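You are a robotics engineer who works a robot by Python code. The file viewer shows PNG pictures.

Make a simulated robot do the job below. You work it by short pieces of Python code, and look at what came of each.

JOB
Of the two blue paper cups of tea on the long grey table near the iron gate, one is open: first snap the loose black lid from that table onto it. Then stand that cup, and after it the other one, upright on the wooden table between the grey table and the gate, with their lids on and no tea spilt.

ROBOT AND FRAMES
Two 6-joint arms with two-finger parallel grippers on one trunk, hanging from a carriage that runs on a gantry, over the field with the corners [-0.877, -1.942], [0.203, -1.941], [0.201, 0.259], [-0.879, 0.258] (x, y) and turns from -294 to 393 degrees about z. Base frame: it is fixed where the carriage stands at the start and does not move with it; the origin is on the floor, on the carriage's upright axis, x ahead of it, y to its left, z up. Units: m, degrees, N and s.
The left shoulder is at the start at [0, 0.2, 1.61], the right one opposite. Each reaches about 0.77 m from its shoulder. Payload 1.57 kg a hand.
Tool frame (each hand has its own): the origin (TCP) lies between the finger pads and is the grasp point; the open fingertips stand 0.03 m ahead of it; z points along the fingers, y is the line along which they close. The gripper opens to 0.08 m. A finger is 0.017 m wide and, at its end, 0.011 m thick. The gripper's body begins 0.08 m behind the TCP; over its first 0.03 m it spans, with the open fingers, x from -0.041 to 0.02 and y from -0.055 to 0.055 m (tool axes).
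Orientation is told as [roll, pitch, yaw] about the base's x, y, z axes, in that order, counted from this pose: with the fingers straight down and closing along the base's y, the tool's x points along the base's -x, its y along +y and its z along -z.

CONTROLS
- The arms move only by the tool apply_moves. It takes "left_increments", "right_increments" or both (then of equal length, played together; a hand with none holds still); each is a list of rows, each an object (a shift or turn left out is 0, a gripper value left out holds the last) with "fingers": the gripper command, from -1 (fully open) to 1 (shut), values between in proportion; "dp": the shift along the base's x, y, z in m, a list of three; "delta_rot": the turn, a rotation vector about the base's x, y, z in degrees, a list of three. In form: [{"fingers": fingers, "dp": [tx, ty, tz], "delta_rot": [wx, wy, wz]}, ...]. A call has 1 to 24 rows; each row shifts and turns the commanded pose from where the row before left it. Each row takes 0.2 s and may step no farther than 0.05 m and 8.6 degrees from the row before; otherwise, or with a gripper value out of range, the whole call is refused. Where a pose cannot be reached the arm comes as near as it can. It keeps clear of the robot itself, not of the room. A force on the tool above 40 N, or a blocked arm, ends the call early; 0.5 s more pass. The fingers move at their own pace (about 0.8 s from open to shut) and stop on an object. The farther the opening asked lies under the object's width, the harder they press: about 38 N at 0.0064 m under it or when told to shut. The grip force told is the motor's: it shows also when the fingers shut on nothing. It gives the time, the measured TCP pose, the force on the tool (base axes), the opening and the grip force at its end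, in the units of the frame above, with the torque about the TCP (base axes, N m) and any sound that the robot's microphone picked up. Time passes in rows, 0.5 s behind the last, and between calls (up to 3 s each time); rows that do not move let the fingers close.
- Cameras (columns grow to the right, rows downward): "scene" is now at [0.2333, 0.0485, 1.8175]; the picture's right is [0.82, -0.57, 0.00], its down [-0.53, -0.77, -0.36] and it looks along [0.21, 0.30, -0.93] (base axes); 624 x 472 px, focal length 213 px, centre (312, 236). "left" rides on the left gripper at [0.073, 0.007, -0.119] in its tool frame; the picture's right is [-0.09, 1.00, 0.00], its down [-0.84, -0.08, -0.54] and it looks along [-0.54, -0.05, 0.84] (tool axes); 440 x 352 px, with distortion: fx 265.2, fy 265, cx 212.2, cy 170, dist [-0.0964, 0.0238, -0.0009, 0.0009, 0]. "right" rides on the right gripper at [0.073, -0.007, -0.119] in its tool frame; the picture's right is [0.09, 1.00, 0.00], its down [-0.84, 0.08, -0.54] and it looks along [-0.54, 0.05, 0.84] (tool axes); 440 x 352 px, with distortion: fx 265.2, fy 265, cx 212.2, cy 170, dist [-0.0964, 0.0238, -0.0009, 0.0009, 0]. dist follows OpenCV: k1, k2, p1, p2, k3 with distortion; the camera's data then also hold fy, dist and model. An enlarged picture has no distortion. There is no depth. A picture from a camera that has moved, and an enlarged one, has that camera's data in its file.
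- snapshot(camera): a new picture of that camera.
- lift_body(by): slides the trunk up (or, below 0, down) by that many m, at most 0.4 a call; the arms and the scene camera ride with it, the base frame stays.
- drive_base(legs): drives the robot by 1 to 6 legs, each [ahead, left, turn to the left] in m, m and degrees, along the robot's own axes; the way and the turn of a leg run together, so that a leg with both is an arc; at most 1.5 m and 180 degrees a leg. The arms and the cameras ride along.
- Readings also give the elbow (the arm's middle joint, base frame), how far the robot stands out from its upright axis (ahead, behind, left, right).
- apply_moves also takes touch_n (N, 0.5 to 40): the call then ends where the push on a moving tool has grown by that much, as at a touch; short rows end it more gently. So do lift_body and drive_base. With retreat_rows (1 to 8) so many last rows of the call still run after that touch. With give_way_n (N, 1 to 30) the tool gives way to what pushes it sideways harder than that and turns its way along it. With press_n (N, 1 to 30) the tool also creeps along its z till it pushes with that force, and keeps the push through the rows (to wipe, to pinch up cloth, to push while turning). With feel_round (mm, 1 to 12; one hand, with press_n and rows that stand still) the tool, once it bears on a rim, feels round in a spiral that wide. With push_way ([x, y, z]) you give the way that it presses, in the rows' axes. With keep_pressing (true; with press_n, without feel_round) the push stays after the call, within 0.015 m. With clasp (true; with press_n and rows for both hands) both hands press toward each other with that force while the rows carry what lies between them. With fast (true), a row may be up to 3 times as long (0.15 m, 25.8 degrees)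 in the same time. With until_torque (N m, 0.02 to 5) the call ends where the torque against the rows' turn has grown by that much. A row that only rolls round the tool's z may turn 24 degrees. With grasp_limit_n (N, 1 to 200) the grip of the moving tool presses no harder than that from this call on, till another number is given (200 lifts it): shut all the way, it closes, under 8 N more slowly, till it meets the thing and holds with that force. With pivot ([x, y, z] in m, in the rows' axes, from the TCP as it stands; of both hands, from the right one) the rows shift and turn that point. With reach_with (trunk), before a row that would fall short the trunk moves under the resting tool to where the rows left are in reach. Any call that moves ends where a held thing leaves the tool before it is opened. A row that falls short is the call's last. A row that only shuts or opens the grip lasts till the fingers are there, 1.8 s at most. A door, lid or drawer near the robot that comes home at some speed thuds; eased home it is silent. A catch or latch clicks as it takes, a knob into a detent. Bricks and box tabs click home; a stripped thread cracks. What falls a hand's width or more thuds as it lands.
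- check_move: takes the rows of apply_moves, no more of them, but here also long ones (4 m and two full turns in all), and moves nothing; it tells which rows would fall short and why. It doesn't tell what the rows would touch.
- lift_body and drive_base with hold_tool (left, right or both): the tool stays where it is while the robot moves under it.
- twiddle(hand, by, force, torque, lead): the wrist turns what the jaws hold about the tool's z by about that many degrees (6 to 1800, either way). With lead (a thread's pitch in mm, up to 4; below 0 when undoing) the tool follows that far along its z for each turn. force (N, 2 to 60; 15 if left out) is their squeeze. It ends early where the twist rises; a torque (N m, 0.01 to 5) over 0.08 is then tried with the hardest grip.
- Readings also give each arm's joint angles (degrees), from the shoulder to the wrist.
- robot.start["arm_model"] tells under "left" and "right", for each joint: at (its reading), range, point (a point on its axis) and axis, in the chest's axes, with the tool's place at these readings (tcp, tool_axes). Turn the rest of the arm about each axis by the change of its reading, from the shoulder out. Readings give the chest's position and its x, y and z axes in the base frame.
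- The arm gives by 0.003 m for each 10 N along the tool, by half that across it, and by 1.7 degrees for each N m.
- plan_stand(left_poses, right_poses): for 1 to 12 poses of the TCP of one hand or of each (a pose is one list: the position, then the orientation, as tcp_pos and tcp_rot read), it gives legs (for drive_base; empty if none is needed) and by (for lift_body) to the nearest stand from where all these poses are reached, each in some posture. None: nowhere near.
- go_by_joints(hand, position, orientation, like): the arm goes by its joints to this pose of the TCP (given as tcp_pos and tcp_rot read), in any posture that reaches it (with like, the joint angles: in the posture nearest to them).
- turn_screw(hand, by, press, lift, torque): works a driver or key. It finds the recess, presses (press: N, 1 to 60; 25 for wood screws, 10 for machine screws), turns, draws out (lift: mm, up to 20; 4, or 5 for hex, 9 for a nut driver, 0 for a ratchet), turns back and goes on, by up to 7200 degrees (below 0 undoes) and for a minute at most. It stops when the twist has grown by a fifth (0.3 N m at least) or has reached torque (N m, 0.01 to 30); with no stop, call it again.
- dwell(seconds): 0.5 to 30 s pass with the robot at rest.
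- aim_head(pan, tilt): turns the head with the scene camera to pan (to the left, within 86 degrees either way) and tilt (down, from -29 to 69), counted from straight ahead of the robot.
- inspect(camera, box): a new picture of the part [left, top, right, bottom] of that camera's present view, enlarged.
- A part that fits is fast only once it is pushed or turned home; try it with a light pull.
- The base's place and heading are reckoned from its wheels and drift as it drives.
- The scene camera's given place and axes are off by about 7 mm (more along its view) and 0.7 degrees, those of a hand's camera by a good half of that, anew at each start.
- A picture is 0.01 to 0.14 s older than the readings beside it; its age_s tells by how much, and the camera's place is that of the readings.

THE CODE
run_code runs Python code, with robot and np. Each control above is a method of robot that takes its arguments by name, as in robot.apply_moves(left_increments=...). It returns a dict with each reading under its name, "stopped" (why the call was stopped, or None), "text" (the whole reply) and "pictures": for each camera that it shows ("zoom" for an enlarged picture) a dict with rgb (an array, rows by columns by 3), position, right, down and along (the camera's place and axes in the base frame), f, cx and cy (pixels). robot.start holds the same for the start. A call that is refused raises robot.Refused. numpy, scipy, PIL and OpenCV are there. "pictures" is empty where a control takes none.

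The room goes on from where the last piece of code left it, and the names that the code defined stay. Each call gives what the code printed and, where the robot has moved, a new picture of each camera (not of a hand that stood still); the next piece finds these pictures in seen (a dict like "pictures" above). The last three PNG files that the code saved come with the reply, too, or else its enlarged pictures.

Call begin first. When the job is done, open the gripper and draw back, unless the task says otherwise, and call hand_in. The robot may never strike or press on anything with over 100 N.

Request:
begin()

```text
The code runs in /workdir/runs/start0.
time_s: 0.0
left_tcp_pos: [0.2288, 0.1985, 0.9974]
left_tcp_rot: [0.1, -28.7, 0.0]
left_wrist_force: [0.6, -0.9, -0.2]
left_ft_torque: [-0.02, 0.0, 0.0]
left_width: 0.0801
left_grip_force: 0.1
left_joint angles: [0.0, -22.0, 0.0, 89.4, 0.1, -38.6, -0.1]
left_elbow: [-0.0797, 0.199, 1.321]
right_tcp_pos: [0.3347, -0.0232, 0.997]
right_tcp_rot: [0.0, -0.1, 0.1]
right_wrist_force: [0.0, 0.1, -0.2]
right_ft_torque: [0.02, 0.03, -0.01]
right_width: 0.0803
right_grip_force: 0.0
right_joint angles: [-27.8, 36.2, 0.0, 18.8, 0.0, -55.0, 27.8]
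right_elbow: [0.1844, -0.1033, 1.3838]
trunk travel left (down, up): [-0.609, 0.027]
robot x, y, heading: [0.0009, -0.0001, -0.0]
stands out: [0.385, 0.141, 0.263, 0.285]
chest position: [-0.0001, 0.0002, 1.6097]
chest axes: [[1.0, 0.0, 0.0], [0.0, 1.0, 0.0], [0.0, 0.0, 1.0]]
head pan, tilt: [55.5, 68.8]
at 0 s; pictures: scene, right, left
```

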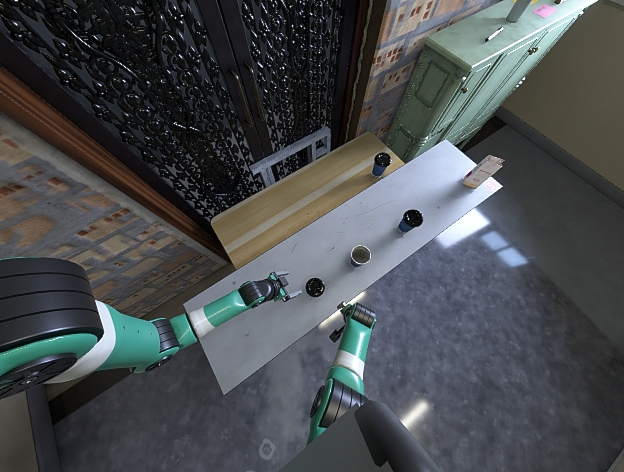

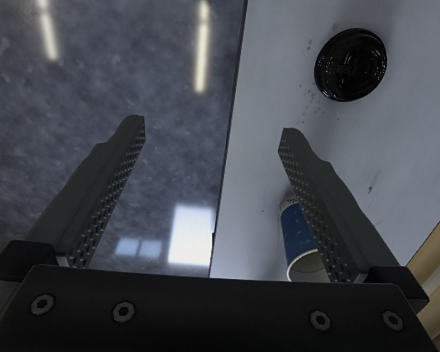

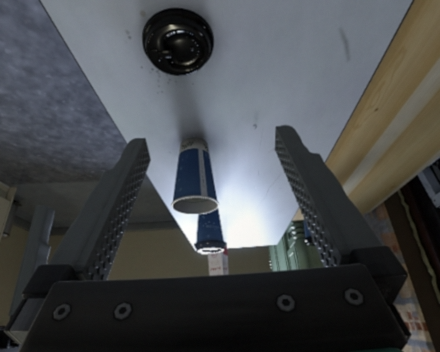

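```python
import json
print({k:v for k,v in robot.start.items() if k not in ('pictures','text')})
for n,p in robot.start['pictures'].items():
    print(n,{k:v for k,v in p.items() if k!='rgb'})
from PIL import Image
r=robot.inspect(camera='scene',box=[270,130,520,320])
print(r['text'])
print({k:v for k,v in r['pictures']['zoom'].items() if k!='rgb'})
```

```text
{'stopped': None, 'time_s': 0.0, 'left_tcp_pos': [0.2288, 0.1985, 0.9974], 'left_tcp_rot': [0.1, -28.7, 0.0], 'left_wrist_force': [0.6, -0.9, -0.2], 'left_ft_torque': [-0.02, 0.0, 0.0], 'left_width': 0.0801, 'left_grip_force': 0.1, 'left_joint angles': [0.0, -22.0, 0.0, 89.4, 0.1, -38.6, -0.1], 'left_elbow': [-0.0797, 0.199, 1.321], 'right_tcp_pos': [0.3347, -0.0232, 0.997], 'right_tcp_rot': [0.0, -0.1, 0.1], 'right_wrist_force': [0.0, 0.1, -0.2], 'right_ft_torque': [0.02, 0.03, -0.01], 'right_width': 0.0803, 'right_grip_force': 0.0, 'right_joint angles': [-27.8, 36.2, 0.0, 18.8, 0.0, -55.0, 27.8], 'right_elbow': [0.1844, -0.1033, 1.3838], 'trunk travel left (down, up)': [-0.609, 0.027], 'robot x, y, heading': [0.0009, -0.0001, -0.0], 'stands out': [0.385, 0.141, 0.263, 0.285], 'chest position': [-0.0001, 0.0002, 1.6097], 'chest axes': [[1.0, 0.0, 0.0], [0.0, 1.0, 0.0], [0.0, 0.0, 1.0]], 'head pan, tilt': [55.5, 68.8], 'arm_model': {'left': {'at': [0.01, -22.05, 0.0, 89.36, 0.05, -38.64, -0.06], 'range': [[-107.0, 107.0], [-66.0, 124.0], [0.0, 0.0], [2.0, 147.0], [-164.0, 164.0], [-55.0, 115.0], [-172.0, 172.0]], 'point': [[0.0, 0.1996, 0.0952], [0.0, 0.1996, 0.0], [-0.0341, 0.1996, -0.0842], [-0.0827, 0.1995, -0.2933], [-0.0262, 0.1996, -0.3531], [0.1213, 0.1996, -0.4148], [0.1549, 0.1996, -0.4762]], 'axis': [[0.0, 0.0, 1.0], [0.0003, -1.0, 0.0], [0.0, 0.0, 0.0], [0.0003, -1.0, 0.0], [-0.9226, -0.0002, 0.3858],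 [0.0006, -1.0, 0.0008], [-0.4798, 0.0004, 0.8774]], 'slides': [False, False, False, False, False, False, False], 'tcp': [0.2292, 0.1995, -0.6122], 'tool_axes': [[-0.8774, 0.0001, -0.4798], [0.0003, 1.0, -0.0004], [0.4798, -0.0004, -0.8774]]}, 'right': {'at': [-27.8, 36.16, 0.0, 18.84, 0.0, -55.0, 27.8], 'range': [[-107.0, 107.0], [-66.0, 124.0], [0.0, 0.0], [2.0, 147.0], [-164.0, 164.0], [-55.0, 115.0], [-172.0, 172.0]], 'point': [[0.0, -0.1996, 0.0952], [0.0, -0.1996, 0.0], [0.0474, -0.1746, -0.0733], [0.182, -0.1036, -0.2248], [0.2195, -0.0838, -0.2953], [0.3354, -0.0227, -0.387], [0.3354, -0.0227, -0.457]], 'axis': [[0.0, 0.0, -1.0], [0.4664, -0.8846, 0.0], [0.0, 0.0, 0.0], [0.4664, -0.8846, 0.0], [0.7247, 0.3821, -0.5735], [0.4664, -0.8846, 0.0], [0.0001, 0.0, -1.0]], 'slides': [False, False, False, False, False, False, False], 'tcp': [0.3354, -0.0227, -0.612], 'tool_axes': [[-1.0, -0.0001, -0.0001], [-0.0001, 1.0, 0.0], [0.0001, 0.0, -1.0]]}}}
scene {'position': array([0.2333, 0.0485, 1.8175]), 'right': array([ 0.8245, -0.5659,  0.    ]), 'down': array([-0.5274, -0.7685, -0.3624]), 'along': array([ 0.2051,  0.2988, -0.932 ]), 'f': 213.4, 'cx': 312.0, 'cy': 236.0, 'age_s': 0.032}
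right {'position': array([ 0.2626, -0.0298,  1.1165]), 'right': array([-0.0909,  0.9958, -0.0012]), 'down': array([0.836 , 0.077 , 0.5432]), 'along': array([ 0.541 ,  0.0485, -0.8396]), 'f': 265.2, 'cx': 212.2, 'cy': 170.0, 'fy': 265.0, 'dist': array([-0.0964,  0.0238, -0.0009,  0.0009,  0.    ]), 'model': 'radial', 'age_s': 0.044}
left {'position': array([0.1092, 0.2068, 1.0675]), 'right': array([0.0806, 0.9957, 0.0439]), 'down': array([ 0.475 , -0.0771,  0.8766]), 'along': array([ 0.8763, -0.0498, -0.4792]), 'f': 265.2, 'cx': 212.2, 'cy': 170.0, 'fy': 265.0, 'dist': array([-0.0964,  0.0238, -0.0009,  0.0009,  0.    ]), 'model': 'radial', 'age_s': 0.032}
2.48 times; it has an f, cx and cy of its own
{'position': array([0.2333, 0.0485, 1.8175]), 'right': array([ 0.8245, -0.5659,  0.    ]), 'down': array([-0.5274, -0.7685, -0.3624]), 'along': array([ 0.2051,  0.2988, -0.932 ]), 'f': 530.1, 'cx': 105.8, 'cy': 263.3, 'age_s': 0.032}
at 0 s; pictures: 002_zoom.png
```

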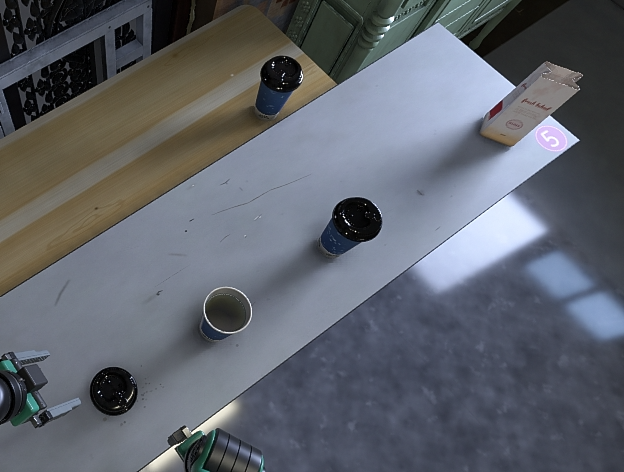

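```python
import cv2
from scipy.spatial.transform import Rotation as Rot
def ray(p,u,v):
    if 'dist' in p and p.get('dist') is not None:
        K=np.array([[p['f'],0,p['cx']],[0,p.get('fy',p['f']),p['cy']],[0,0,1]])
        x,y=cv2.undistortPoints(np.array([[[u,v]]],float),K,np.array(p['dist'],float))[0,0]
    else:
        x=(u-p['cx'])/p['f']; y=(v-p['cy'])/p['f']
    d=np.array(p['along'])+x*np.array(p['right'])+y*np.array(p['down'])
    return np.array(p['position'],float),d/np.linalg.norm(d)
def onz(p,u,v,z):
    o,d=ray(p,u,v); return o+d*(z-o[2])/d[2]
def proj(p,X):
    X=np.atleast_2d(X)-np.array(p['position'])
    c=np.stack([X@p['right'],X@p['down'],X@p['along']],1)
    x=c[:,0]/c[:,2]; y=c[:,1]/c[:,2]
    if p.get('dist') is not None:
        k1,k2,p1,p2,k3=p['dist']; r2=x*x+y*y; s=1+k1*r2+k2*r2*r2+k3*r2**3
        x,y=x*s+2*p1*x*y+p2*(r2+2*x*x), y*s+p1*(r2+2*y*y)+2*p2*x*y
    return np.stack([p['cx']+p['f']*x,p['cy']+p.get('fy',p['f'])*y],1)
def tri(*obs):
    A=np.zeros((3,3));b=np.zeros(3);rs=[]
    for p,u,v in obs:
        o,d=ray(p,u,v);M=np.eye(3)-np.outer(d,d);A+=M;b+=M@o;rs.append((o,M))
    X=np.linalg.solve(A,b)
    return X,[float(np.linalg.norm(M@(X-o))) for o,M in rs]
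S0=robot.start['pictures']
zs=r['pictures']['zoom']
print('lid',tri((zs,114,391),(S0['right'],350.5,64.5),(S0['left'],178,41)))
print('cup rim',tri((zs,227.5,311),(S0['left'],195,205)))
print('cup2 top',tri((zs,357,219),(S0['left'],210,247)))
a=robot.inspect(camera='left',box=[120,120,290,290])['pictures']['zoom']
b=robot.inspect(camera='right',box=[290,10,420,120])['pictures']['zoom']
c=robot.inspect(camera='scene',box=[295,235,385,305])['pictures']['zoom']
```

```text
lid (array([0.32024944, 0.15824332, 0.75690095]), [0.00753165467715609, 0.008203611146008797, 0.0008608260748972791])
cup rim (array([0.5678402 , 0.14508058, 0.88766666]), [0.0004545088700712488, 0.00045450887007131703])
cup2 top (array([0.88638733, 0.14511724, 0.89710405]), [0.0002072933458771561, 0.00020729334587714566])
at 0 s; pictures: 003_zoom.png, 004_zoom.png, 005_zoom.png
```

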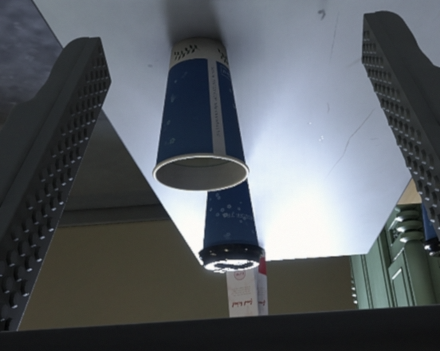

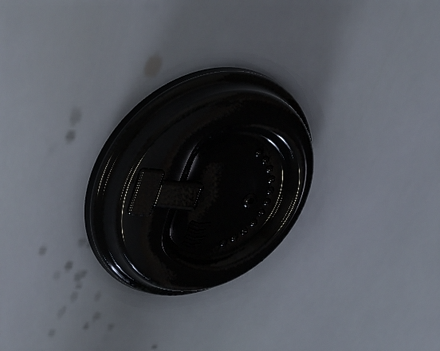

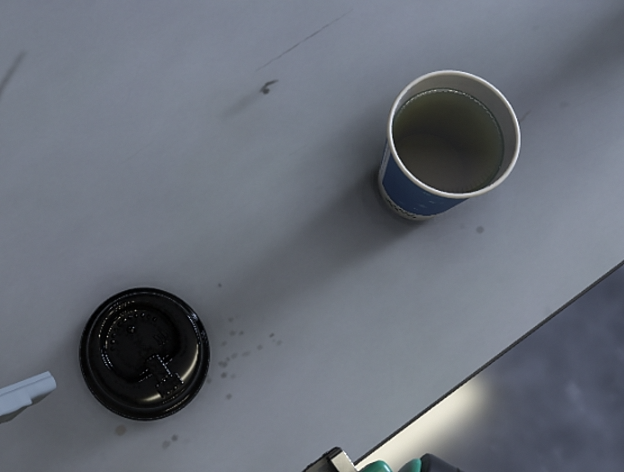

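```python
sc=S0['scene']
for uv in [(183,303),(223,394),(503,186),(446,139)]:
    print(uv,onz(sc,*uv,0.75).round(3))
for z in (0.75,0.7,0.6,0.5):
  print(z,[onz(sc,*uv,z).round(3) for uv in [(211,219),(236,268),(368,131),(404,163),(377,176)]])
a=robot.inspect(camera='scene',box=[190,100,420,290])['pictures']['zoom']
b=robot.inspect(camera='left',box=[130,0,225,85])['pictures']['zoom']
```

```text
(183, 303) [-0.235  0.456  0.75 ]
(223, 394) [-0.237  0.018  0.75 ]
(503, 186) [1.577 0.014 0.75 ]
(446, 139) [1.572 0.456 0.75 ]
0.75 [array([0.064, 0.791, 0.75 ]), array([0.052, 0.465, 0.75 ]), array([1.198, 0.797, 0.75 ]), array([1.212, 0.468, 0.75 ]), array([1.011, 0.489, 0.75 ])]
0.7 [array([0.056, 0.825, 0.7  ]), array([0.043, 0.485, 0.7  ]), array([1.243, 0.832, 0.7  ]), array([1.258, 0.488, 0.7  ]), array([1.047, 0.51 , 0.7  ])]
0.6 [array([0.04 , 0.895, 0.6  ]), array([0.026, 0.524, 0.6  ]), array([1.333, 0.902, 0.6  ]), array([1.35 , 0.527, 0.6  ]), array([1.12 , 0.551, 0.6  ])]
0.5 [array([0.025, 0.964, 0.5  ]), array([0.009, 0.563, 0.5  ]), array([1.424, 0.972, 0.5  ]), array([1.441, 0.567, 0.5  ]), array([1.193, 0.592, 0.5  ])]
at 0 s; pictures: 006_zoom.png, 007_zoom.png
```

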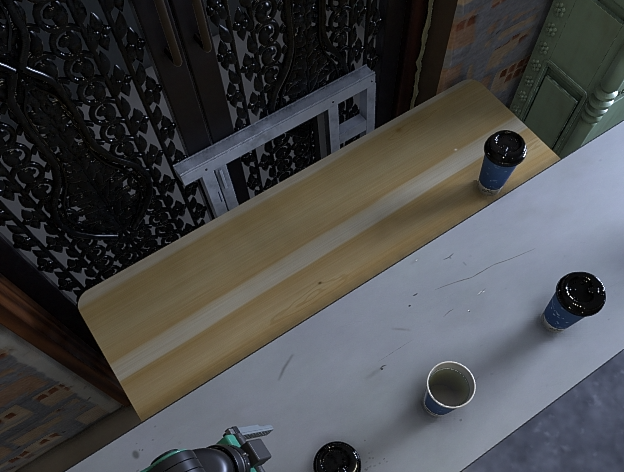

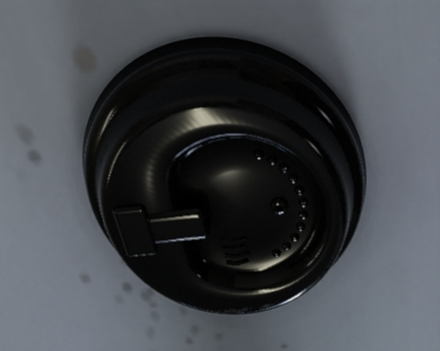

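```python
from scipy.optimize import least_squares
AM=robot.start['arm_model']
R0=np.diag([-1.,1,-1])
def rpy2R(rpy): return Rot.from_euler('xyz',rpy,degrees=True).as_matrix()@R0
def R2rpy(R): return Rot.from_matrix(R@R0.T).as_euler('xyz',degrees=True)
def fk(hand,q,pts=False):
    m=AM[hand]; Rm=np.eye(3); t=np.zeros(3); P=[]
    for i in range(7):
        p=np.array(m['point'][i]); P.append(Rm@p+t)
        ax=np.array(m['axis'][i])
        if np.linalg.norm(ax)<.5: continue
        Ri=Rot.from_rotvec(ax/np.linalg.norm(ax)*np.radians(q[i]-m['at'][i])).as_matrix()
        t=t+Rm@(p-Ri@p); Rm=Rm@Ri
    X=Rm@np.array(m['tcp'])+t; Rt=Rm@np.array(m['tool_axes']).T
    return (X,Rt,np.array(P)) if pts else (X,Rt)
def ik(hand,X,Rt,chest,head,seeds=None,n=12):
    Rc=Rot.from_euler('z',head,degrees=True).as_matrix()
    Xc=Rc.T@(np.array(X)-np.array(chest)); Rtc=Rc.T@Rt
    rg=np.array(AM[hand]['range']); idx=[0,1,3,4,5,6]
    def f(x):
        q=np.zeros(7);q[idx]=x; p,Rr=fk(hand,q)
        return np.r_[(p-Xc)*10,Rot.from_matrix(Rr@Rtc.T).as_rotvec()]
    out=[]; rs=np.random.RandomState(0)
    sd=[np.array(s,float)[idx] for s in seeds] if seeds is not None else [rs.uniform(rg[idx,0],rg[idx,1]) for _ in range(n)]
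    for s in sd:
        s=np.clip(s,rg[idx,0]+.01,rg[idx,1]-.01)
        o=least_squares(f,s,bounds=(rg[idx,0],rg[idx,1]),x_scale=50,max_nfev=60)
        if o.cost<1e-5:
            q=np.zeros(7);q[idx]=o.x
            if not any(np.abs(q-z).max()<2 for z in out): out.append(q)
    return out
print(fk('left',robot.start['left_joint angles']), rpy2R(robot.start['left_tcp_rot']))
ST=dict(robot.start)
def upd(r,show=True):
    for k,v in r.items():
        if k not in('pictures','text'): ST[k]=v
    if show:
        print('stopped:',r.get('stopped'))
        for h in('left','right'):
            if h+'_tcp_pos' in r: print(h,r[h+'_tcp_pos'],r[h+'_tcp_rot'],'F',r.get(h+'_wrist_force'),'T',r.get(h+'_ft_torque'),'w',r.get(h+'_width'),r.get(h+'_grip_force'),'q',r.get(h+'_joint angles'))
        print('base',r.get('robot x, y, heading'),'chest',r.get('chest position'),{k:v for k,v in r.items() if 'sound' in k or 'hear' in k})
    return r
def rows_to(hand,X=None,Rt=None,step=0.03,astep=6,fingers=None,n=None,ease=False):
    p=np.array(ST[hand+'_tcp_pos']); Rc=rpy2R(ST[hand+'_tcp_rot'])
    d=np.zeros(3) if X is None else np.array(X)-p
    w=np.zeros(3) if Rt is None else np.degrees(Rot.from_matrix(Rt@Rc.T).as_rotvec())
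    k=1.5 if ease else 1
    if n is None: n=int(max(1,np.ceil(k*np.linalg.norm(d)/step),np.ceil(k*np.linalg.norm(w)/astep)))
    s=np.linspace(0,1,n+1)
    if ease: s=s*s*(3-2*s)
    rows=[]
    for f in np.diff(s):
        row={'dp':(d*f).tolist(),'delta_rot':(w*f).tolist()}
        if fingers is not None: row['fingers']=fingers
        rows.append(row)
    return rows
def go(hand,X=None,Rt=None,step=0.03,astep=6,fingers=None,n=None,ease=False,show=True,**kw):
    rows=rows_to(hand,X,Rt,step,astep,fingers,n,ease)
    for i in range(0,len(rows),24):
        r=robot.apply_moves(**{hand+'_increments':rows[i:i+24]},**kw)
        upd(r,show and (i+24>=len(rows) or r['stopped'] is not None))
        if r['stopped']: break
    return r
def chk(hand,X=None,Rt=None):
    rows=rows_to(hand,X,Rt,step=0.05,astep=8)
    if len(rows)>24: rows=rows_to(hand,X,Rt,n=24)
    return robot.check_move(**{hand+'_increments':rows})['text']
print(chk('left',[0.30,0.158,0.85],rpy2R([0,0,0])))
print(chk('left',[0.26,0.158,0.88],rpy2R([0,-28,0])))
for h in('left','right'):
  for ch in ([0,0,1.61],[0,0,1.4],[0.2,0,1.4],[0.2,0,1.3]):
    print(h,ch,[q.round(0).tolist() for q in ik(h,[0.32,0.158,0.77],rpy2R([0,0,0]),ch,0,n=4)],[q.round(0).tolist() for q in ik(h,[0.568,0.145,0.91],rpy2R([0,0,0]),ch,0,n=4)])
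```

```text
(array([ 0.23009423,  0.19933774, -0.61170598]), array([[-8.76308738e-01,  7.51243917e-04,  4.81789727e-01],
       [ 2.68963812e-04,  9.99999466e-01, -1.02743074e-03],
       [-4.81790135e-01, -8.67717934e-04, -8.76308487e-01]])) [[-8.77146164e-01 -8.38147692e-04  4.80222766e-01]
 [ 5.42101086e-20  9.99998477e-01  1.74532837e-03]
 [-4.80223497e-01  1.53090808e-03 -8.77144828e-01]]
left hand would fall short: row 3, 4 (row 3: the arm is stretched; short by 0.017 m and 3.0 degrees; no clear posture reaches the last pose from here; with reach_with the robot looks for a place from which the rows are in reach)
left hand would fall short: row 3 (row 3: the arm is stretched; short by 0.018 m and 0.0 degrees; the last pose is in reach with the trunk moved by -0.1 m; with reach_with the robot looks for a place from which the rows are in reach)
left [0, 0, 1.61] [] []
left [0, 0, 1.4] [] []
left [0.2, 0, 1.4] [] []
left [0.2, 0, 1.3] [] []
right [0, 0, 1.61] [] []
right [0, 0, 1.4] [] []
right [0.2, 0, 1.4] [] []
right [0.2, 0, 1.3] [] []
at 0 s; pictures: scene
```

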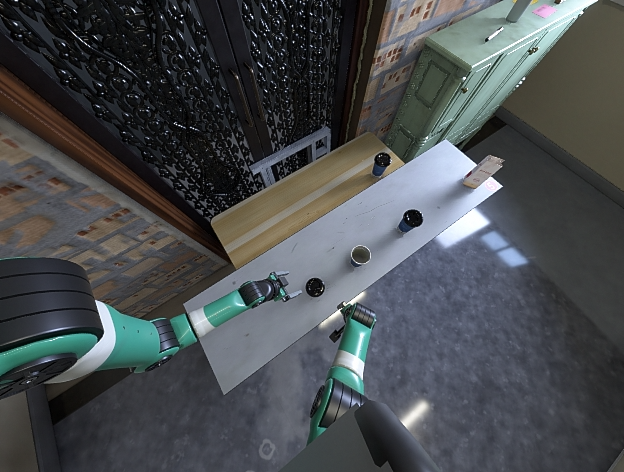

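```python
X,Rt=fk('left',[0,-25,0,130,0,-15,0]); X=X+np.array([0,0,1.61]); print(X,R2rpy(Rt))
Rt=rpy2R([0,-84,0])
print(chk('left',X,Rt))
r=go('left',X,Rt,step=0.04,astep=7)
```

```text
[0.36299503 0.19959646 1.34988721] [-140.37238359  -89.99776983  140.37617443]
every row is in reach
stopped: None
left [0.3642, 0.1991, 1.3505] [0.4, -83.9, -0.4] F [-0.6, 0.2, 0.6] T [-0.03, 0.01, 0.0] w 0.0801 0.0 q [-0.2, -23.5, 0.0, 135.1, -0.5, -27.8, 0.4]
right [0.3347, -0.0232, 0.9969] [0.0, -0.1, 0.1] F [-1.3, -0.2, 0.3] T [-0.01, 0.02, -0.05] w 0.0803 0.0 q [-27.8, 36.2, 0.0, 18.8, 0.0, -54.9, 27.8]
base [0.0009, -0.0001, -0.0] chest [-0.0001, 0.0002, 1.6097] {}
at 3 s; pictures: scene, left
```

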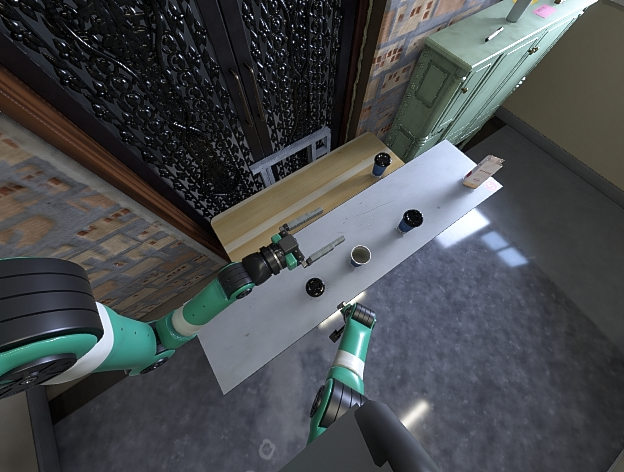

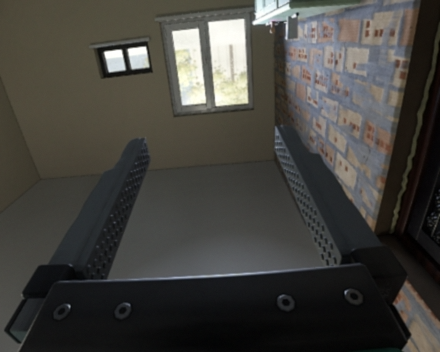

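```python
Rt=rpy2R([0,-55,30])
print(chk('right',[0.36,0.0,1.12],Rt))
r=go('right',[0.36,0.0,1.12],Rt,step=0.04,astep=7)
r=upd(robot.lift_body(by=-0.22))
V1=robot.snapshot(camera='right')['pictures']['right']
print(proj(V1,[[0.568,0.145,0.887],[0.886,0.145,0.9],[0.32,0.158,0.757]]))
```

```text
right hand would fall short: row 1, 2, 3, 4, 5, 6, 7, 8 (row 1: joint 5 at its end (1 is at the shoulder); short by 0.016 m and 7.0 degrees; another posture of the arm reaches the last pose; with reach_with the robot looks for a place from which the rows are in reach)
stopped: None
left [0.3641, 0.199, 1.35] [0.4, -83.9, -0.4] F [-0.5, 0.0, 1.0] T [0.0, 0.01, 0.0] w 0.0801 0.1 q [-0.3, -23.6, 0.0, 135.0, -0.6, -27.6, 0.5]
right [0.3352, -0.0221, 0.9986] [0.0, -0.2, 0.1] F [-0.6, -0.2, -0.3] T [-0.02, -0.01, 0.01] w 0.0803 0.1 q [-27.9, 36.9, 0.0, 17.2, 0.0, -54.1, 27.9]
base [0.0009, -0.0001, -0.0] chest [-0.0001, 0.0002, 1.6097] {}
stopped: None
left [0.3629, 0.1991, 1.13] [0.4, -83.9, -0.4] F [0.7, 0.5, -0.5] T [-0.01, -0.02, -0.02] w 0.0801 0.1 q [0.0, -23.7, 0.0, 135.1, -0.1, -27.6, 0.0]
right [0.3369, -0.021, 0.7802] [0.4, -0.1, 0.2] F [-2.1, -1.9, 5.1] T [0.18, 0.07, 0.09] w 0.0802 0.1 q [-27.6, 35.9, 0.0, 19.9, 0.4, -55.5, 27.3]
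base [0.0009, -0.0001, -0.0] chest [-0.0005, -0.0008, 1.3912] {}
[[403.92635557 512.48201946]
 [293.31362184 541.46494189]
 [488.15016182 144.45801109]]
at 6 s; pictures: scene, right, left
```

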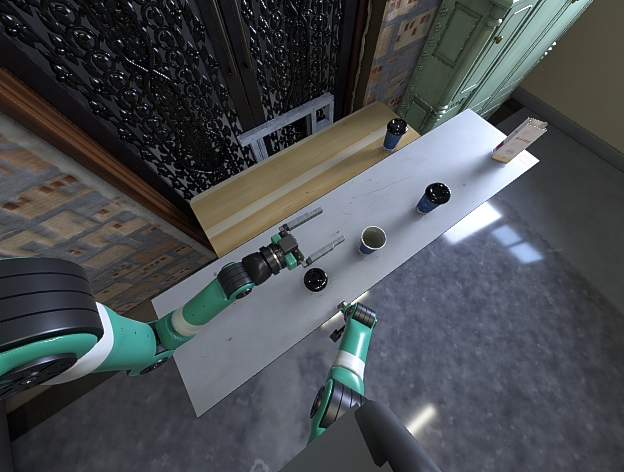

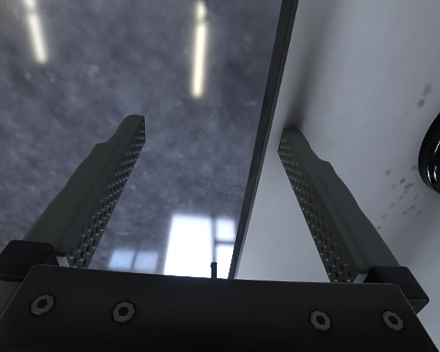

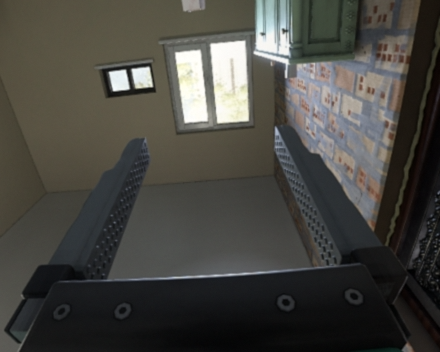

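```python
SC1=seen['scene']
r=upd(robot.lift_body(by=0.15))
class Short(Exception): pass
def go(hand,X=None,Rt=None,step=0.03,astep=6,fingers=None,n=None,ease=False,show=True,check=True,**kw):
    if check:
        t=chk(hand,X,Rt)
        if 'every row' not in t: raise Short(t)
    rows=rows_to(hand,X,Rt,step,astep,fingers,n,ease)
    for i in range(0,len(rows),24):
        r=robot.apply_moves(**{hand+'_increments':rows[i:i+24]},**kw)
        upd(r,show and (i+24>=len(rows) or r['stopped'] is not None))
        if r['stopped']:
            if 'touch_n' in kw: return r
            raise Short(r['text'])
    if X is not None and np.linalg.norm(np.array(ST[hand+'_tcp_pos'])-X)>0.008 and 'press_n' not in kw: raise Short(r['text'])
    return r
def pose(hand): return np.array(ST[hand+'_tcp_pos']),rpy2R(ST[hand+'_tcp_rot'])
def qpose(hand,q):
    X,Rt=fk(hand,q); Rc=np.array(ST['chest axes']).T
    return Rc@X+np.array(ST['chest position']),Rc@Rt
print(qpose('right',ST['right_joint angles']))
X,Rt=qpose('right',[-28,15,0,50,0,-15,28]); print(X,R2rpy(Rt)); print(chk('right',X,Rt))
X,Rt=qpose('right',[-28,15,0,50,0,-15,0]); print(X,R2rpy(Rt)); print(chk('right',X,Rt))
```

```text
stopped: None
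left [0.3649, 0.1997, 1.2788] [0.5, -83.9, -0.5] F [0.6, 0.2, -0.1] T [0.0, 0.01, -0.01] w 0.0801 0.1 q [0.0, -23.5, 0.0, 135.3, -0.1, -28.0, 0.0]
right [0.3367, -0.0224, 0.9269] [0.1, -0.1, 0.0] F [0.1, -0.9, 0.2] T [0.02, 0.0, 0.0] w 0.0803 0.1 q [-27.8, 35.5, 0.0, 20.8, 0.0, -56.1, 27.8]
base [0.0009, -0.0001, -0.0] chest [0.0002, -0.0011, 1.5383] {}
(array([ 0.33720776, -0.02295232,  0.92792238]), array([[-9.99994924e-01, -1.02512970e-04,  3.18775856e-03],
       [-9.73236202e-05,  9.99998675e-01,  1.62800203e-03],
       [-3.18792123e-03,  1.62769350e-03, -9.99993599e-01]]))
[0.4258096  0.02566479 0.9801325 ] [ 29.22490175 -42.5688965  -11.59435596]
right hand would fall short: row 1, 2, 3, 4 (row 1: joint 5 at its end (1 is at the shoulder); short by 0.014 m and 6.0 degrees; another posture of the arm reaches the last pose; with reach_with the robot looks for a place from which the rows are in reach)
[0.42581198 0.02565782 0.98013111] [-9.30043031e-03 -5.00050677e+01  2.80088210e+01]
right hand would fall short: row 1, 2, 3, 4 (row 1: joint 5 at its end (1 is at the shoulder); short by 0.012 m and 6.0 degrees; another posture of the arm reaches the last pose; with reach_with the robot looks for a place from which the rows are in reach)
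at 9 s; pictures: scene, right, left
```

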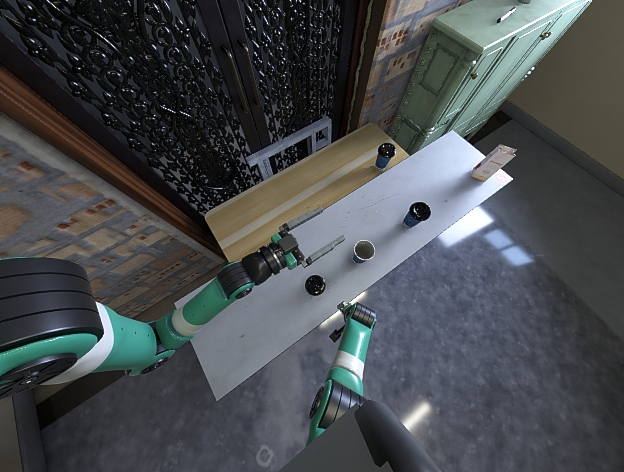

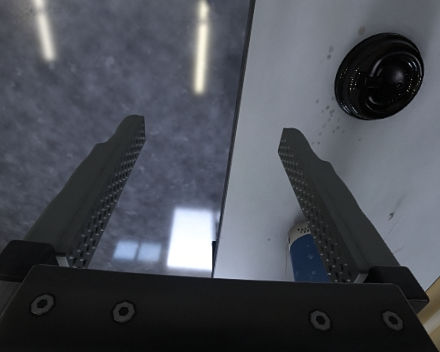

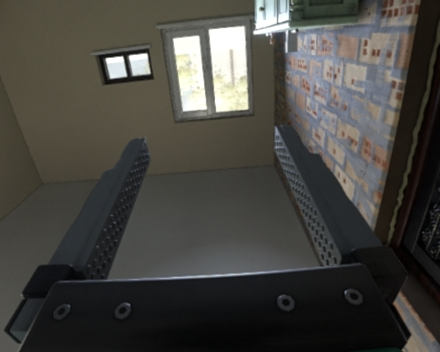

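```python
def rows_from_poses(hand,poses):
    p,Rc=pose(hand); rows=[]
    for X,Rt in poses:
        rows.append({'dp':(X-p).tolist(),'delta_rot':np.degrees(Rot.from_matrix(Rt@Rc.T).as_rotvec()).tolist()})
        p,Rc=X,Rt
    return rows
def run_rows(hand,rows,check=True,show=True,**kw):
    if check:
        t=robot.check_move(**{hand+'_increments':rows[:24]})['text']
        if 'every row' not in t: raise Short(t)
    for i in range(0,len(rows),24):
        if check and i>0:
            t=robot.check_move(**{hand+'_increments':rows[i:i+24]})['text']
            if 'every row' not in t: raise Short(t)
        r=robot.apply_moves(**{hand+'_increments':rows[i:i+24]},**kw)
        upd(r,show and (i+24>=len(rows) or r['stopped'] is not None))
        if r['stopped']:
            if 'touch_n' in kw: return r
            raise Short(r['text'])
    return r
def qpath(hand,q1,step=0.035,astep=7):
    q0=np.array(ST[hand+'_joint angles']); q1=np.array(q1,float)
    for n in range(2,100):
        P=[qpose(hand,q0+(q1-q0)*s) for s in np.linspace(0,1,n+1)[1:]]
        rows=rows_from_poses(hand,P)
        if max(np.linalg.norm(x['dp']) for x in rows)<step and max(np.linalg.norm(x['delta_rot']) for x in rows)<astep: break
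    return P,rows
def goq(hand,q1,zmin=0.9,**kw):
    P,rows=qpath(hand,q1)
    lo=min(p[0][2] for p in P)
    if lo<zmin: raise Short('path low %f'%lo)
    r=run_rows(hand,rows,**kw)
    if np.linalg.norm(np.array(ST[hand+'_tcp_pos'])-P[-1][0])>0.01: raise Short(r['text'])
    return r
def ikh(hand,X,Rt,n=10,seed=None):
    hd=np.degrees(np.arctan2(ST['chest axes'][0][1],ST['chest axes'][0][0]))
    return ik(hand,X,Rt,ST['chest position'],hd,seeds=[seed if seed is not None else ST[hand+'_joint angles']]) or ik(hand,X,Rt,ST['chest position'],hd,n=n)
q=[-28,8,0,52,0,-5,0]
X,Rt=qpose('right',q); print(X,R2rpy(Rt))
r=goq('right',q)
V1=robot.snapshot(camera='right')['pictures']['right']
print(V1['position'],proj(V1,[[0.568,0.145,0.887],[0.886,0.145,0.9],[0.32,0.158,0.757]]))
```

```text
[0.39443956 0.00897669 0.96747629] [-1.06153186e-02 -5.50050676e+01  2.80098652e+01]
stopped: None
left [0.3649, 0.1997, 1.2791] [0.5, -83.9, -0.5] F [-0.4, 0.6, 0.3] T [0.04, 0.01, 0.0] w 0.0801 0.1 q [0.0, -23.5, 0.0, 135.1, 0.0, -27.8, 0.0]
right [0.3943, 0.0099, 0.9682] [-0.2, -55.0, 28.3] F [-0.3, 1.0, -0.3] T [0.03, -0.01, 0.0] w 0.0803 0.0 q [-27.9, 8.1, 0.0, 51.9, 1.6, -4.9, -1.7]
base [0.0009, -0.0001, -0.0] chest [0.0005, 0.0008, 1.539] {}
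[ 0.2754 -0.0593  0.977 ] [[ 234.12033766  115.42870035]
 [ 155.53618602  143.43085769]
 [ 489.56298008 -140.86575624]]
at 11 s; pictures: scene, right
```

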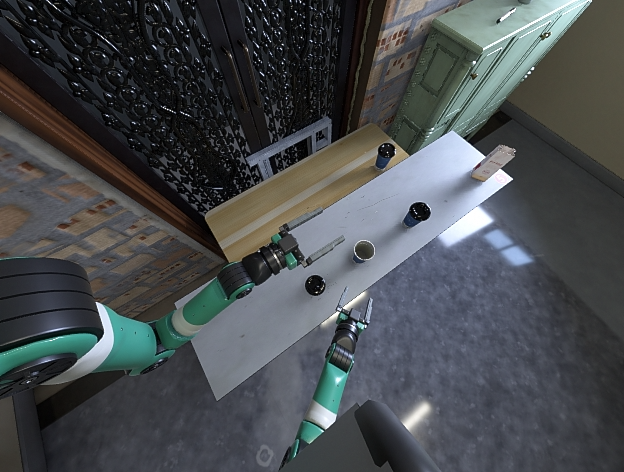

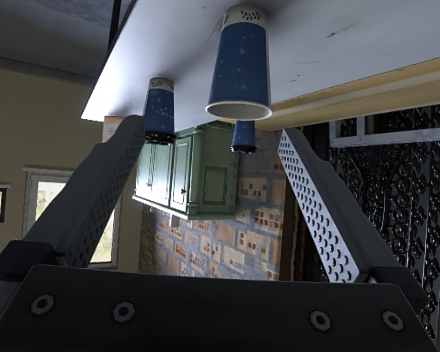

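```python
r=upd(robot.lift_body(by=-0.085))
V2=robot.snapshot(camera='right')['pictures']['right']
def zoomat(cam,X,w=74):
    p=robot.snapshot(camera=cam)['pictures'][cam]
    u,v=proj(p,X)[0]; H,W=p['rgb'].shape[:2]; h=w*H/W
    l=min(max(u-w/2,0),W-w); t=min(max(v-h/2,0),H-h)
    return robot.inspect(camera=cam,box=[int(l),int(t),int(l+w),int(t+h)])['pictures']['zoom']
def save(p,name,scale=2,gamma=1.0,flip=False):
    im=p['rgb'] if isinstance(p,dict) else p
    im=(255*(im/255.)**gamma).astype(np.uint8)
    im=cv2.resize(im,None,fx=scale,fy=scale,interpolation=cv2.INTER_CUBIC)
    if flip: im=im[::-1,::-1]
    Image.fromarray(im).save(name)
Za=zoomat('right',[0.568,0.145,0.82],150)
Zb=zoomat('right',[0.886,0.145,0.86],74)
save(Za,'a.png',2,0.7); save(Zb,'b.png',2,0.6)
for z in (Za,Zb): print({k:v for k,v in z.items() if k!='rgb'})
```

```text
stopped: None
left [0.3649, 0.2, 1.1938] [0.5, -83.9, -0.5] F [0.0, -0.8, 0.7] T [-0.02, -0.02, 0.0] w 0.0801 0.1 q [0.0, -23.7, 0.0, 134.7, 0.1, -27.2, -0.1]
right [0.3953, 0.0101, 0.8838] [0.1, -54.9, 28.0] F [0.2, 0.1, -0.4] T [0.01, -0.01, -0.01] w 0.0803 0.0 q [-27.9, 8.5, 0.0, 50.7, 3.2, -4.2, -3.3]
base [0.0009, -0.0001, -0.0] chest [0.0004, -0.0001, 1.4573] {}
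{'position': array([ 0.2759, -0.0608,  0.8919]), 'right': array([-0.516 ,  0.8533, -0.0757]), 'down': array([-0.0044,  0.0857,  0.9963]), 'along': array([ 0.8566,  0.5145, -0.0404]), 'f': 757.1, 'cx': 155.6, 'cy': 295.6, 'age_s': 0.022}
{'position': array([ 0.2759, -0.0608,  0.8919]), 'right': array([-0.516 ,  0.8533, -0.0757]), 'down': array([-0.0044,  0.0857,  0.9963]), 'along': array([ 0.8566,  0.5145, -0.0404]), 'f': 1547.3, 'cx': 563.5, 'cy': 219.4, 'age_s': 0.022}
at 13 s; pictures: scene, right, left, a.png, b.png
```

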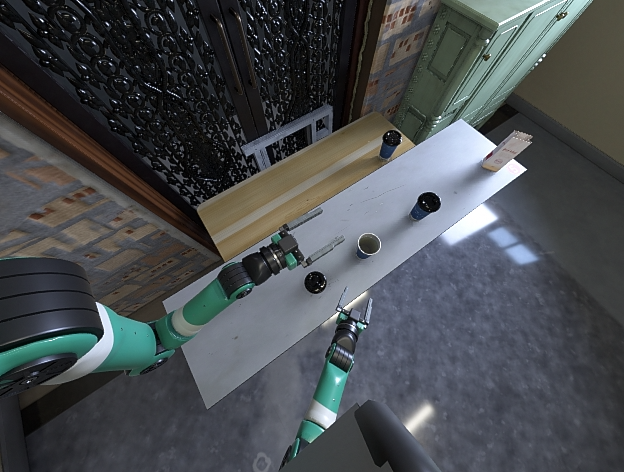

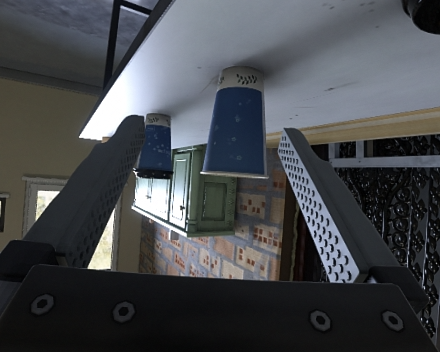

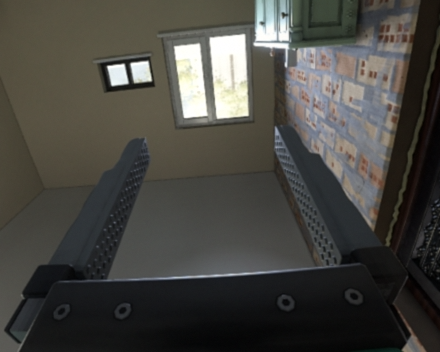

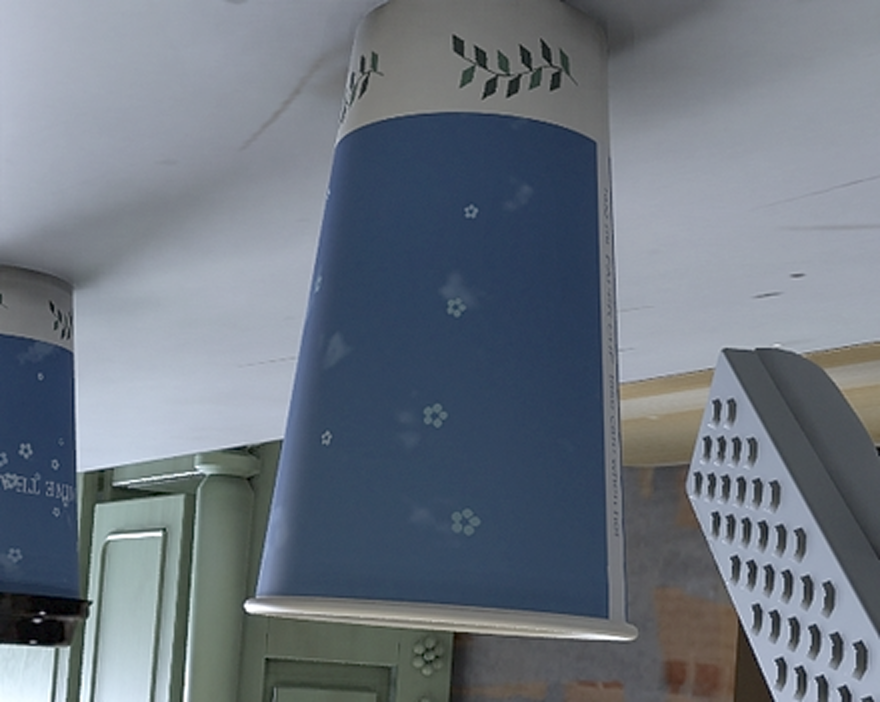

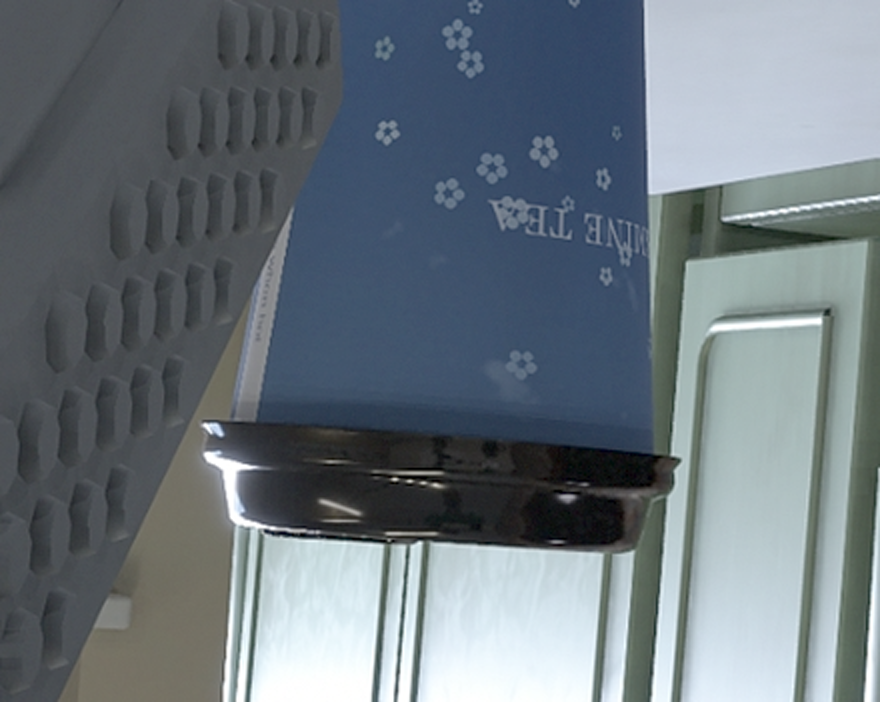

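```python
def prof(p,C,pts,s=2):
    o=np.array(p['position']); n=np.array([C[0]-o[0],C[1]-o[1],0]); n/=np.linalg.norm(n); t=np.array([-n[1],n[0],0])
    out=[]
    for u,v in pts:
        o,d=ray(p,(u+.5)/s-.5,(v+.5)/s-.5); X=o+d*((np.array([C[0],C[1],0])-o)@n)/(d@n)
        out.append([(X-np.array([C[0],C[1],0]))@t,X[2]])
    return np.array(out)
print('cup1 rim',tri((Za,441/2,619/2),(zs,227.5,311),(S0['left'],195,205),(V1,238.5,111)))
print('cup2 lidtop',tri((Zb,432/2,540/2),(zs,357,219),(S0['left'],210,247)))
print(prof(Za,[0.568,0.145],[(244,606),(638,632),(257,596),(626,621),(336,142),(611,150),(357,28),(607,40)]).round(4))
print(prof(Zb,[0.886,0.145],[(202,421),(681,458),(204,455),(671,492),(222,475),(650,505),(229,515),(636,546),(240,527),(622,553),(233,418),(654,450)]).round(4))
```

```text
cup1 rim (array([0.56658706, 0.14714918, 0.88360033]), [0.003017186175537678, 0.003269750204521489, 0.004650136391911159, 0.0041718467533237566])
cup2 lidtop (array([0.8866131 , 0.14468374, 0.89729409]), [0.0009663350484448979, 0.0006809432981500561, 0.0003510050117310059])
[[-0.0419  0.882 ]
 [ 0.0506  0.8812]
 [-0.039   0.8794]
 [ 0.0477  0.8789]
 [-0.0285  0.7694]
 [ 0.0368  0.7679]
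 [-0.0255  0.7414]
 [ 0.0341  0.7415]]
[[-0.0482  0.8773]
 [ 0.0471  0.8769]
 [-0.0472  0.884 ]
 [ 0.0457  0.8841]
 [-0.0435  0.8877]
 [ 0.0416  0.8871]
 [-0.0414  0.8956]
 [ 0.0394  0.8957]
 [-0.0391  0.8978]
 [ 0.0367  0.8974]
 [-0.0423  0.8762]
 [ 0.0415  0.8757]]
at 13 s; pictures: none, as the robot has not moved
```

```python
Rt=rpy2R([0,-55,60])
print([q.round(0) for q in ikh('right',[0.27,0.07,0.87],Rt)],[q.round(0) for q in ikh('right',[0.27,0.07,0.80],Rt)])
r=go('right',[0.27,0.07,0.87],Rt)
V3=r['pictures']['right']
Zc=zoomat('right',[0.32,0.158,0.758],130)
save(Zc,'a.png',2,0.5)
```

```text
[array([-32.,  -1.,   0.,  58.,  76., -23., -92.])] []
stopped: None
left [0.3649, 0.2, 1.1935] [0.5, -83.9, -0.5] F [0.1, -0.6, -0.9] T [0.05, -0.03, -0.03] w 0.0801 0.1 q [0.0, -23.6, 0.0, 135.1, 0.0, -27.6, -0.1]
right [0.2709, 0.0692, 0.8721] [-1.0, -55.3, 60.6] F [0.4, 0.9, 0.1] T [0.03, 0.02, 0.01] w 0.0803 0.1 q [-32.0, -1.6, 0.0, 59.7, 75.2, -23.1, -91.2]
base [0.0009, -0.0001, -0.0] chest [0.0002, 0.0007, 1.4547] {}
Traceback (most recent call last):
  File "code11", line 5, in <module>
    V3=r['pictures']['right']
       ~~~~~~~~~~~~~^^^^^^^^^
KeyError: 'right'
at 14 s; pictures: scene, right
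```

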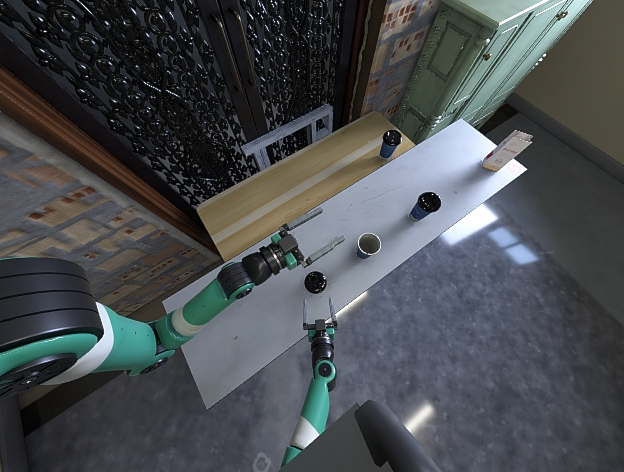

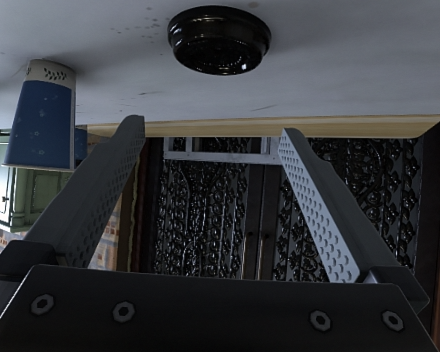

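```python
def snap(c): return robot.snapshot(camera=c)['pictures'][c]
V3=snap('right')
Zc=robot.inspect(camera='right',box=[160,0,280,90])['pictures']['zoom']
save(Zc,'a.png',2,0.5)
r=upd(robot.lift_body(by=-0.07,touch_n=4))
V4=snap('right')
Zd=zoomat('right',[0.32,0.158,0.758],130)
save(Zd,'b.png',2,0.5)
```

```text
stopped: None
left [0.3639, 0.1997, 1.1243] [0.5, -83.9, -0.5] F [0.2, -0.2, 0.0] T [-0.03, 0.01, 0.02] w 0.0801 0.0 q [0.1, -23.7, 0.0, 135.0, 0.1, -27.5, -0.1]
right [0.2698, 0.0684, 0.8008] [-0.8, -55.2, 60.5] F [-0.3, 0.3, 0.7] T [0.02, 0.04, 0.01] w 0.0803 0.2 q [-31.9, -1.5, 0.0, 59.4, 75.7, -23.1, -91.7]
base [0.0009, -0.0001, -0.0] chest [-0.0004, 0.0004, 1.3859] {}
at 19 s; pictures: scene, right, left, a.png, b.png
```

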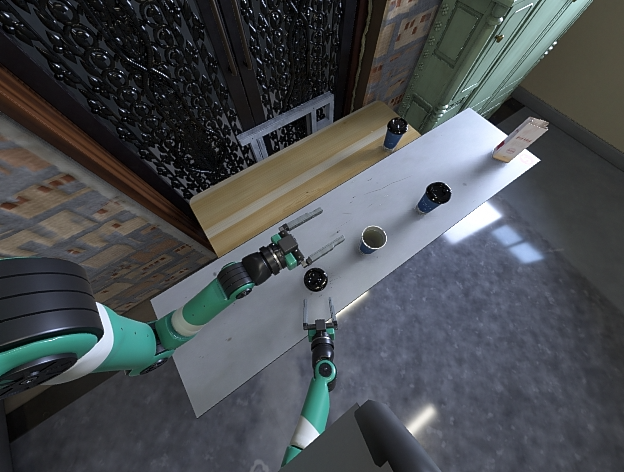

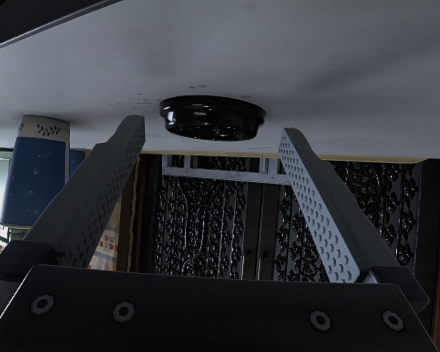

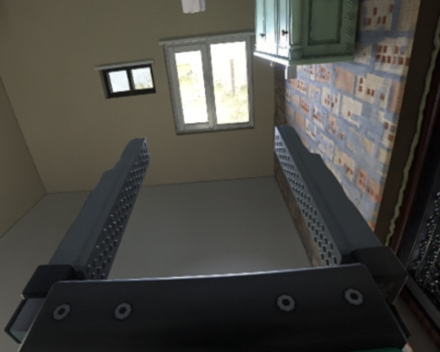

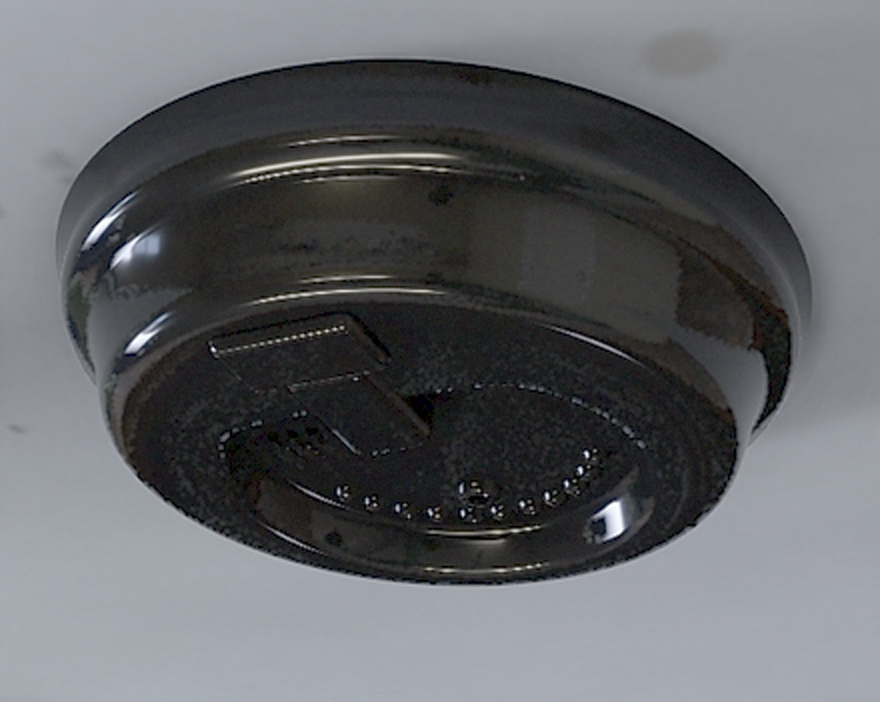

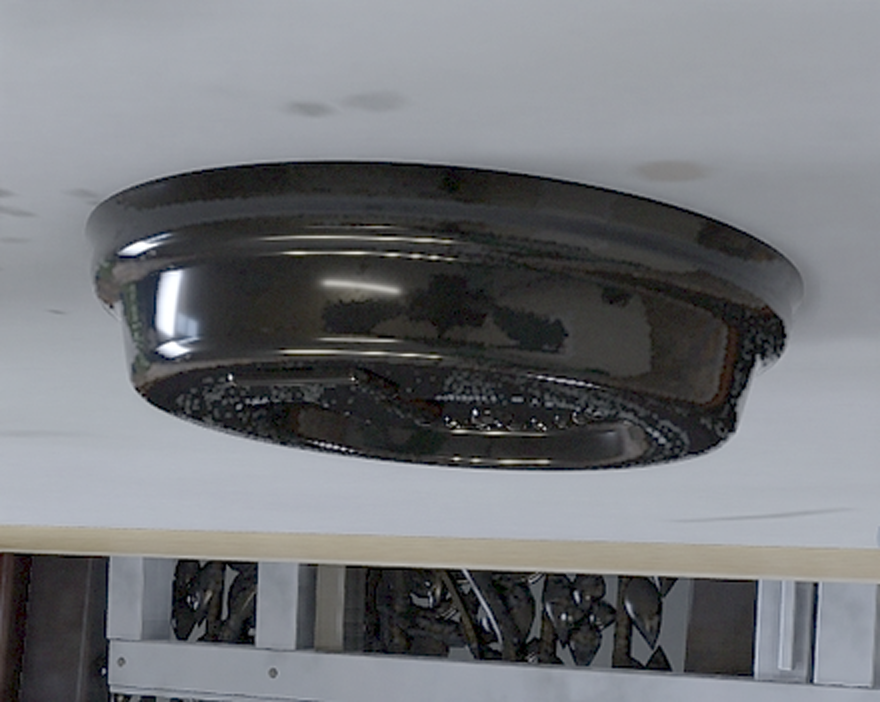

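```python
def P2(pts,s=2): return [((u+.5)/s-.5,(v+.5)/s-.5) for u,v in pts]
def fitcirc(obs,x0,z=None):
    rays=[ray(p,u,v) for p,pts in obs for u,v in pts]
    def f(x):
        zz=x[3] if z is None else z
        return [np.linalg.norm((o+d*(zz-o[2])/d[2])[:2]-x[:2])-x[2] for o,d in rays]
    o=least_squares(f,x0 if z is None else x0[:3]); return o.x.round(4),np.abs(o.fun).max().round(4)
bc=P2([(56,250),(75,178),(150,113),(250,76),(390,58),(520,71),(650,115),(750,180),(800,245),(812,300)])
bd=P2([(86,230),(100,203),(200,172),(350,161),(500,172),(650,200),(750,235),(800,275),(804,290)])
print(fitcirc([(Zc,bc),(Zd,bd)],[0.32,0.158,0.047,0.75]))
for z in (0.745,0.75): print(z,fitcirc([(Zc,bc)],[0.32,0.158,0.047,0.75],z),fitcirc([(Zd,bd)],[0.32,0.158,0.047,0.75],z))
for C in ([0.32,0.158],[0.316,0.152]):
  print(prof(Zd,C,[(86,230),(804,290),(95,285),(787,340),(119,310),(757,365),(131,385),(734,432)]).round(4))
print('spot',tri((Zc,*P2([(682,52)])[0]),(Zd,*P2([(673,171)])[0])))
print(Zc['position'],Zd['position'])
```

```text
(array([0.3155, 0.1502, 0.0469, 0.7496]), np.float64(0.0009))
0.745 (array([0.3189, 0.158 , 0.0487]), np.float64(0.0002)) (array([0.3246, 0.1657, 0.0506]), np.float64(0.0003))
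0.75 (array([0.3146, 0.15  , 0.0469]), np.float64(0.0002)) (array([0.3153, 0.1485, 0.0466]), np.float64(0.0003))
[[-0.0501  0.7449]
 [ 0.0493  0.7444]
 [-0.0482  0.7524]
 [ 0.0475  0.7515]
 [-0.0446  0.7555]
 [ 0.0436  0.7554]
 [-0.042   0.7657]
 [ 0.0411  0.7649]]
[[-0.0493  0.7468]
 [ 0.0471  0.7463]
 [-0.0474  0.754 ]
 [ 0.0453  0.7533]
 [-0.044   0.7571]
 [ 0.0416  0.757 ]
 [-0.0415  0.767 ]
 [ 0.0392  0.7663]]
spot (array([0.27130374, 0.11589847, 0.74932443]), [0.0005801593981824505, 0.0005801593981824217])
[ 0.2054 -0.0532  0.8777] [ 0.2063 -0.0535  0.809 ]
at 19 s; pictures: none, as the robot has not moved
```

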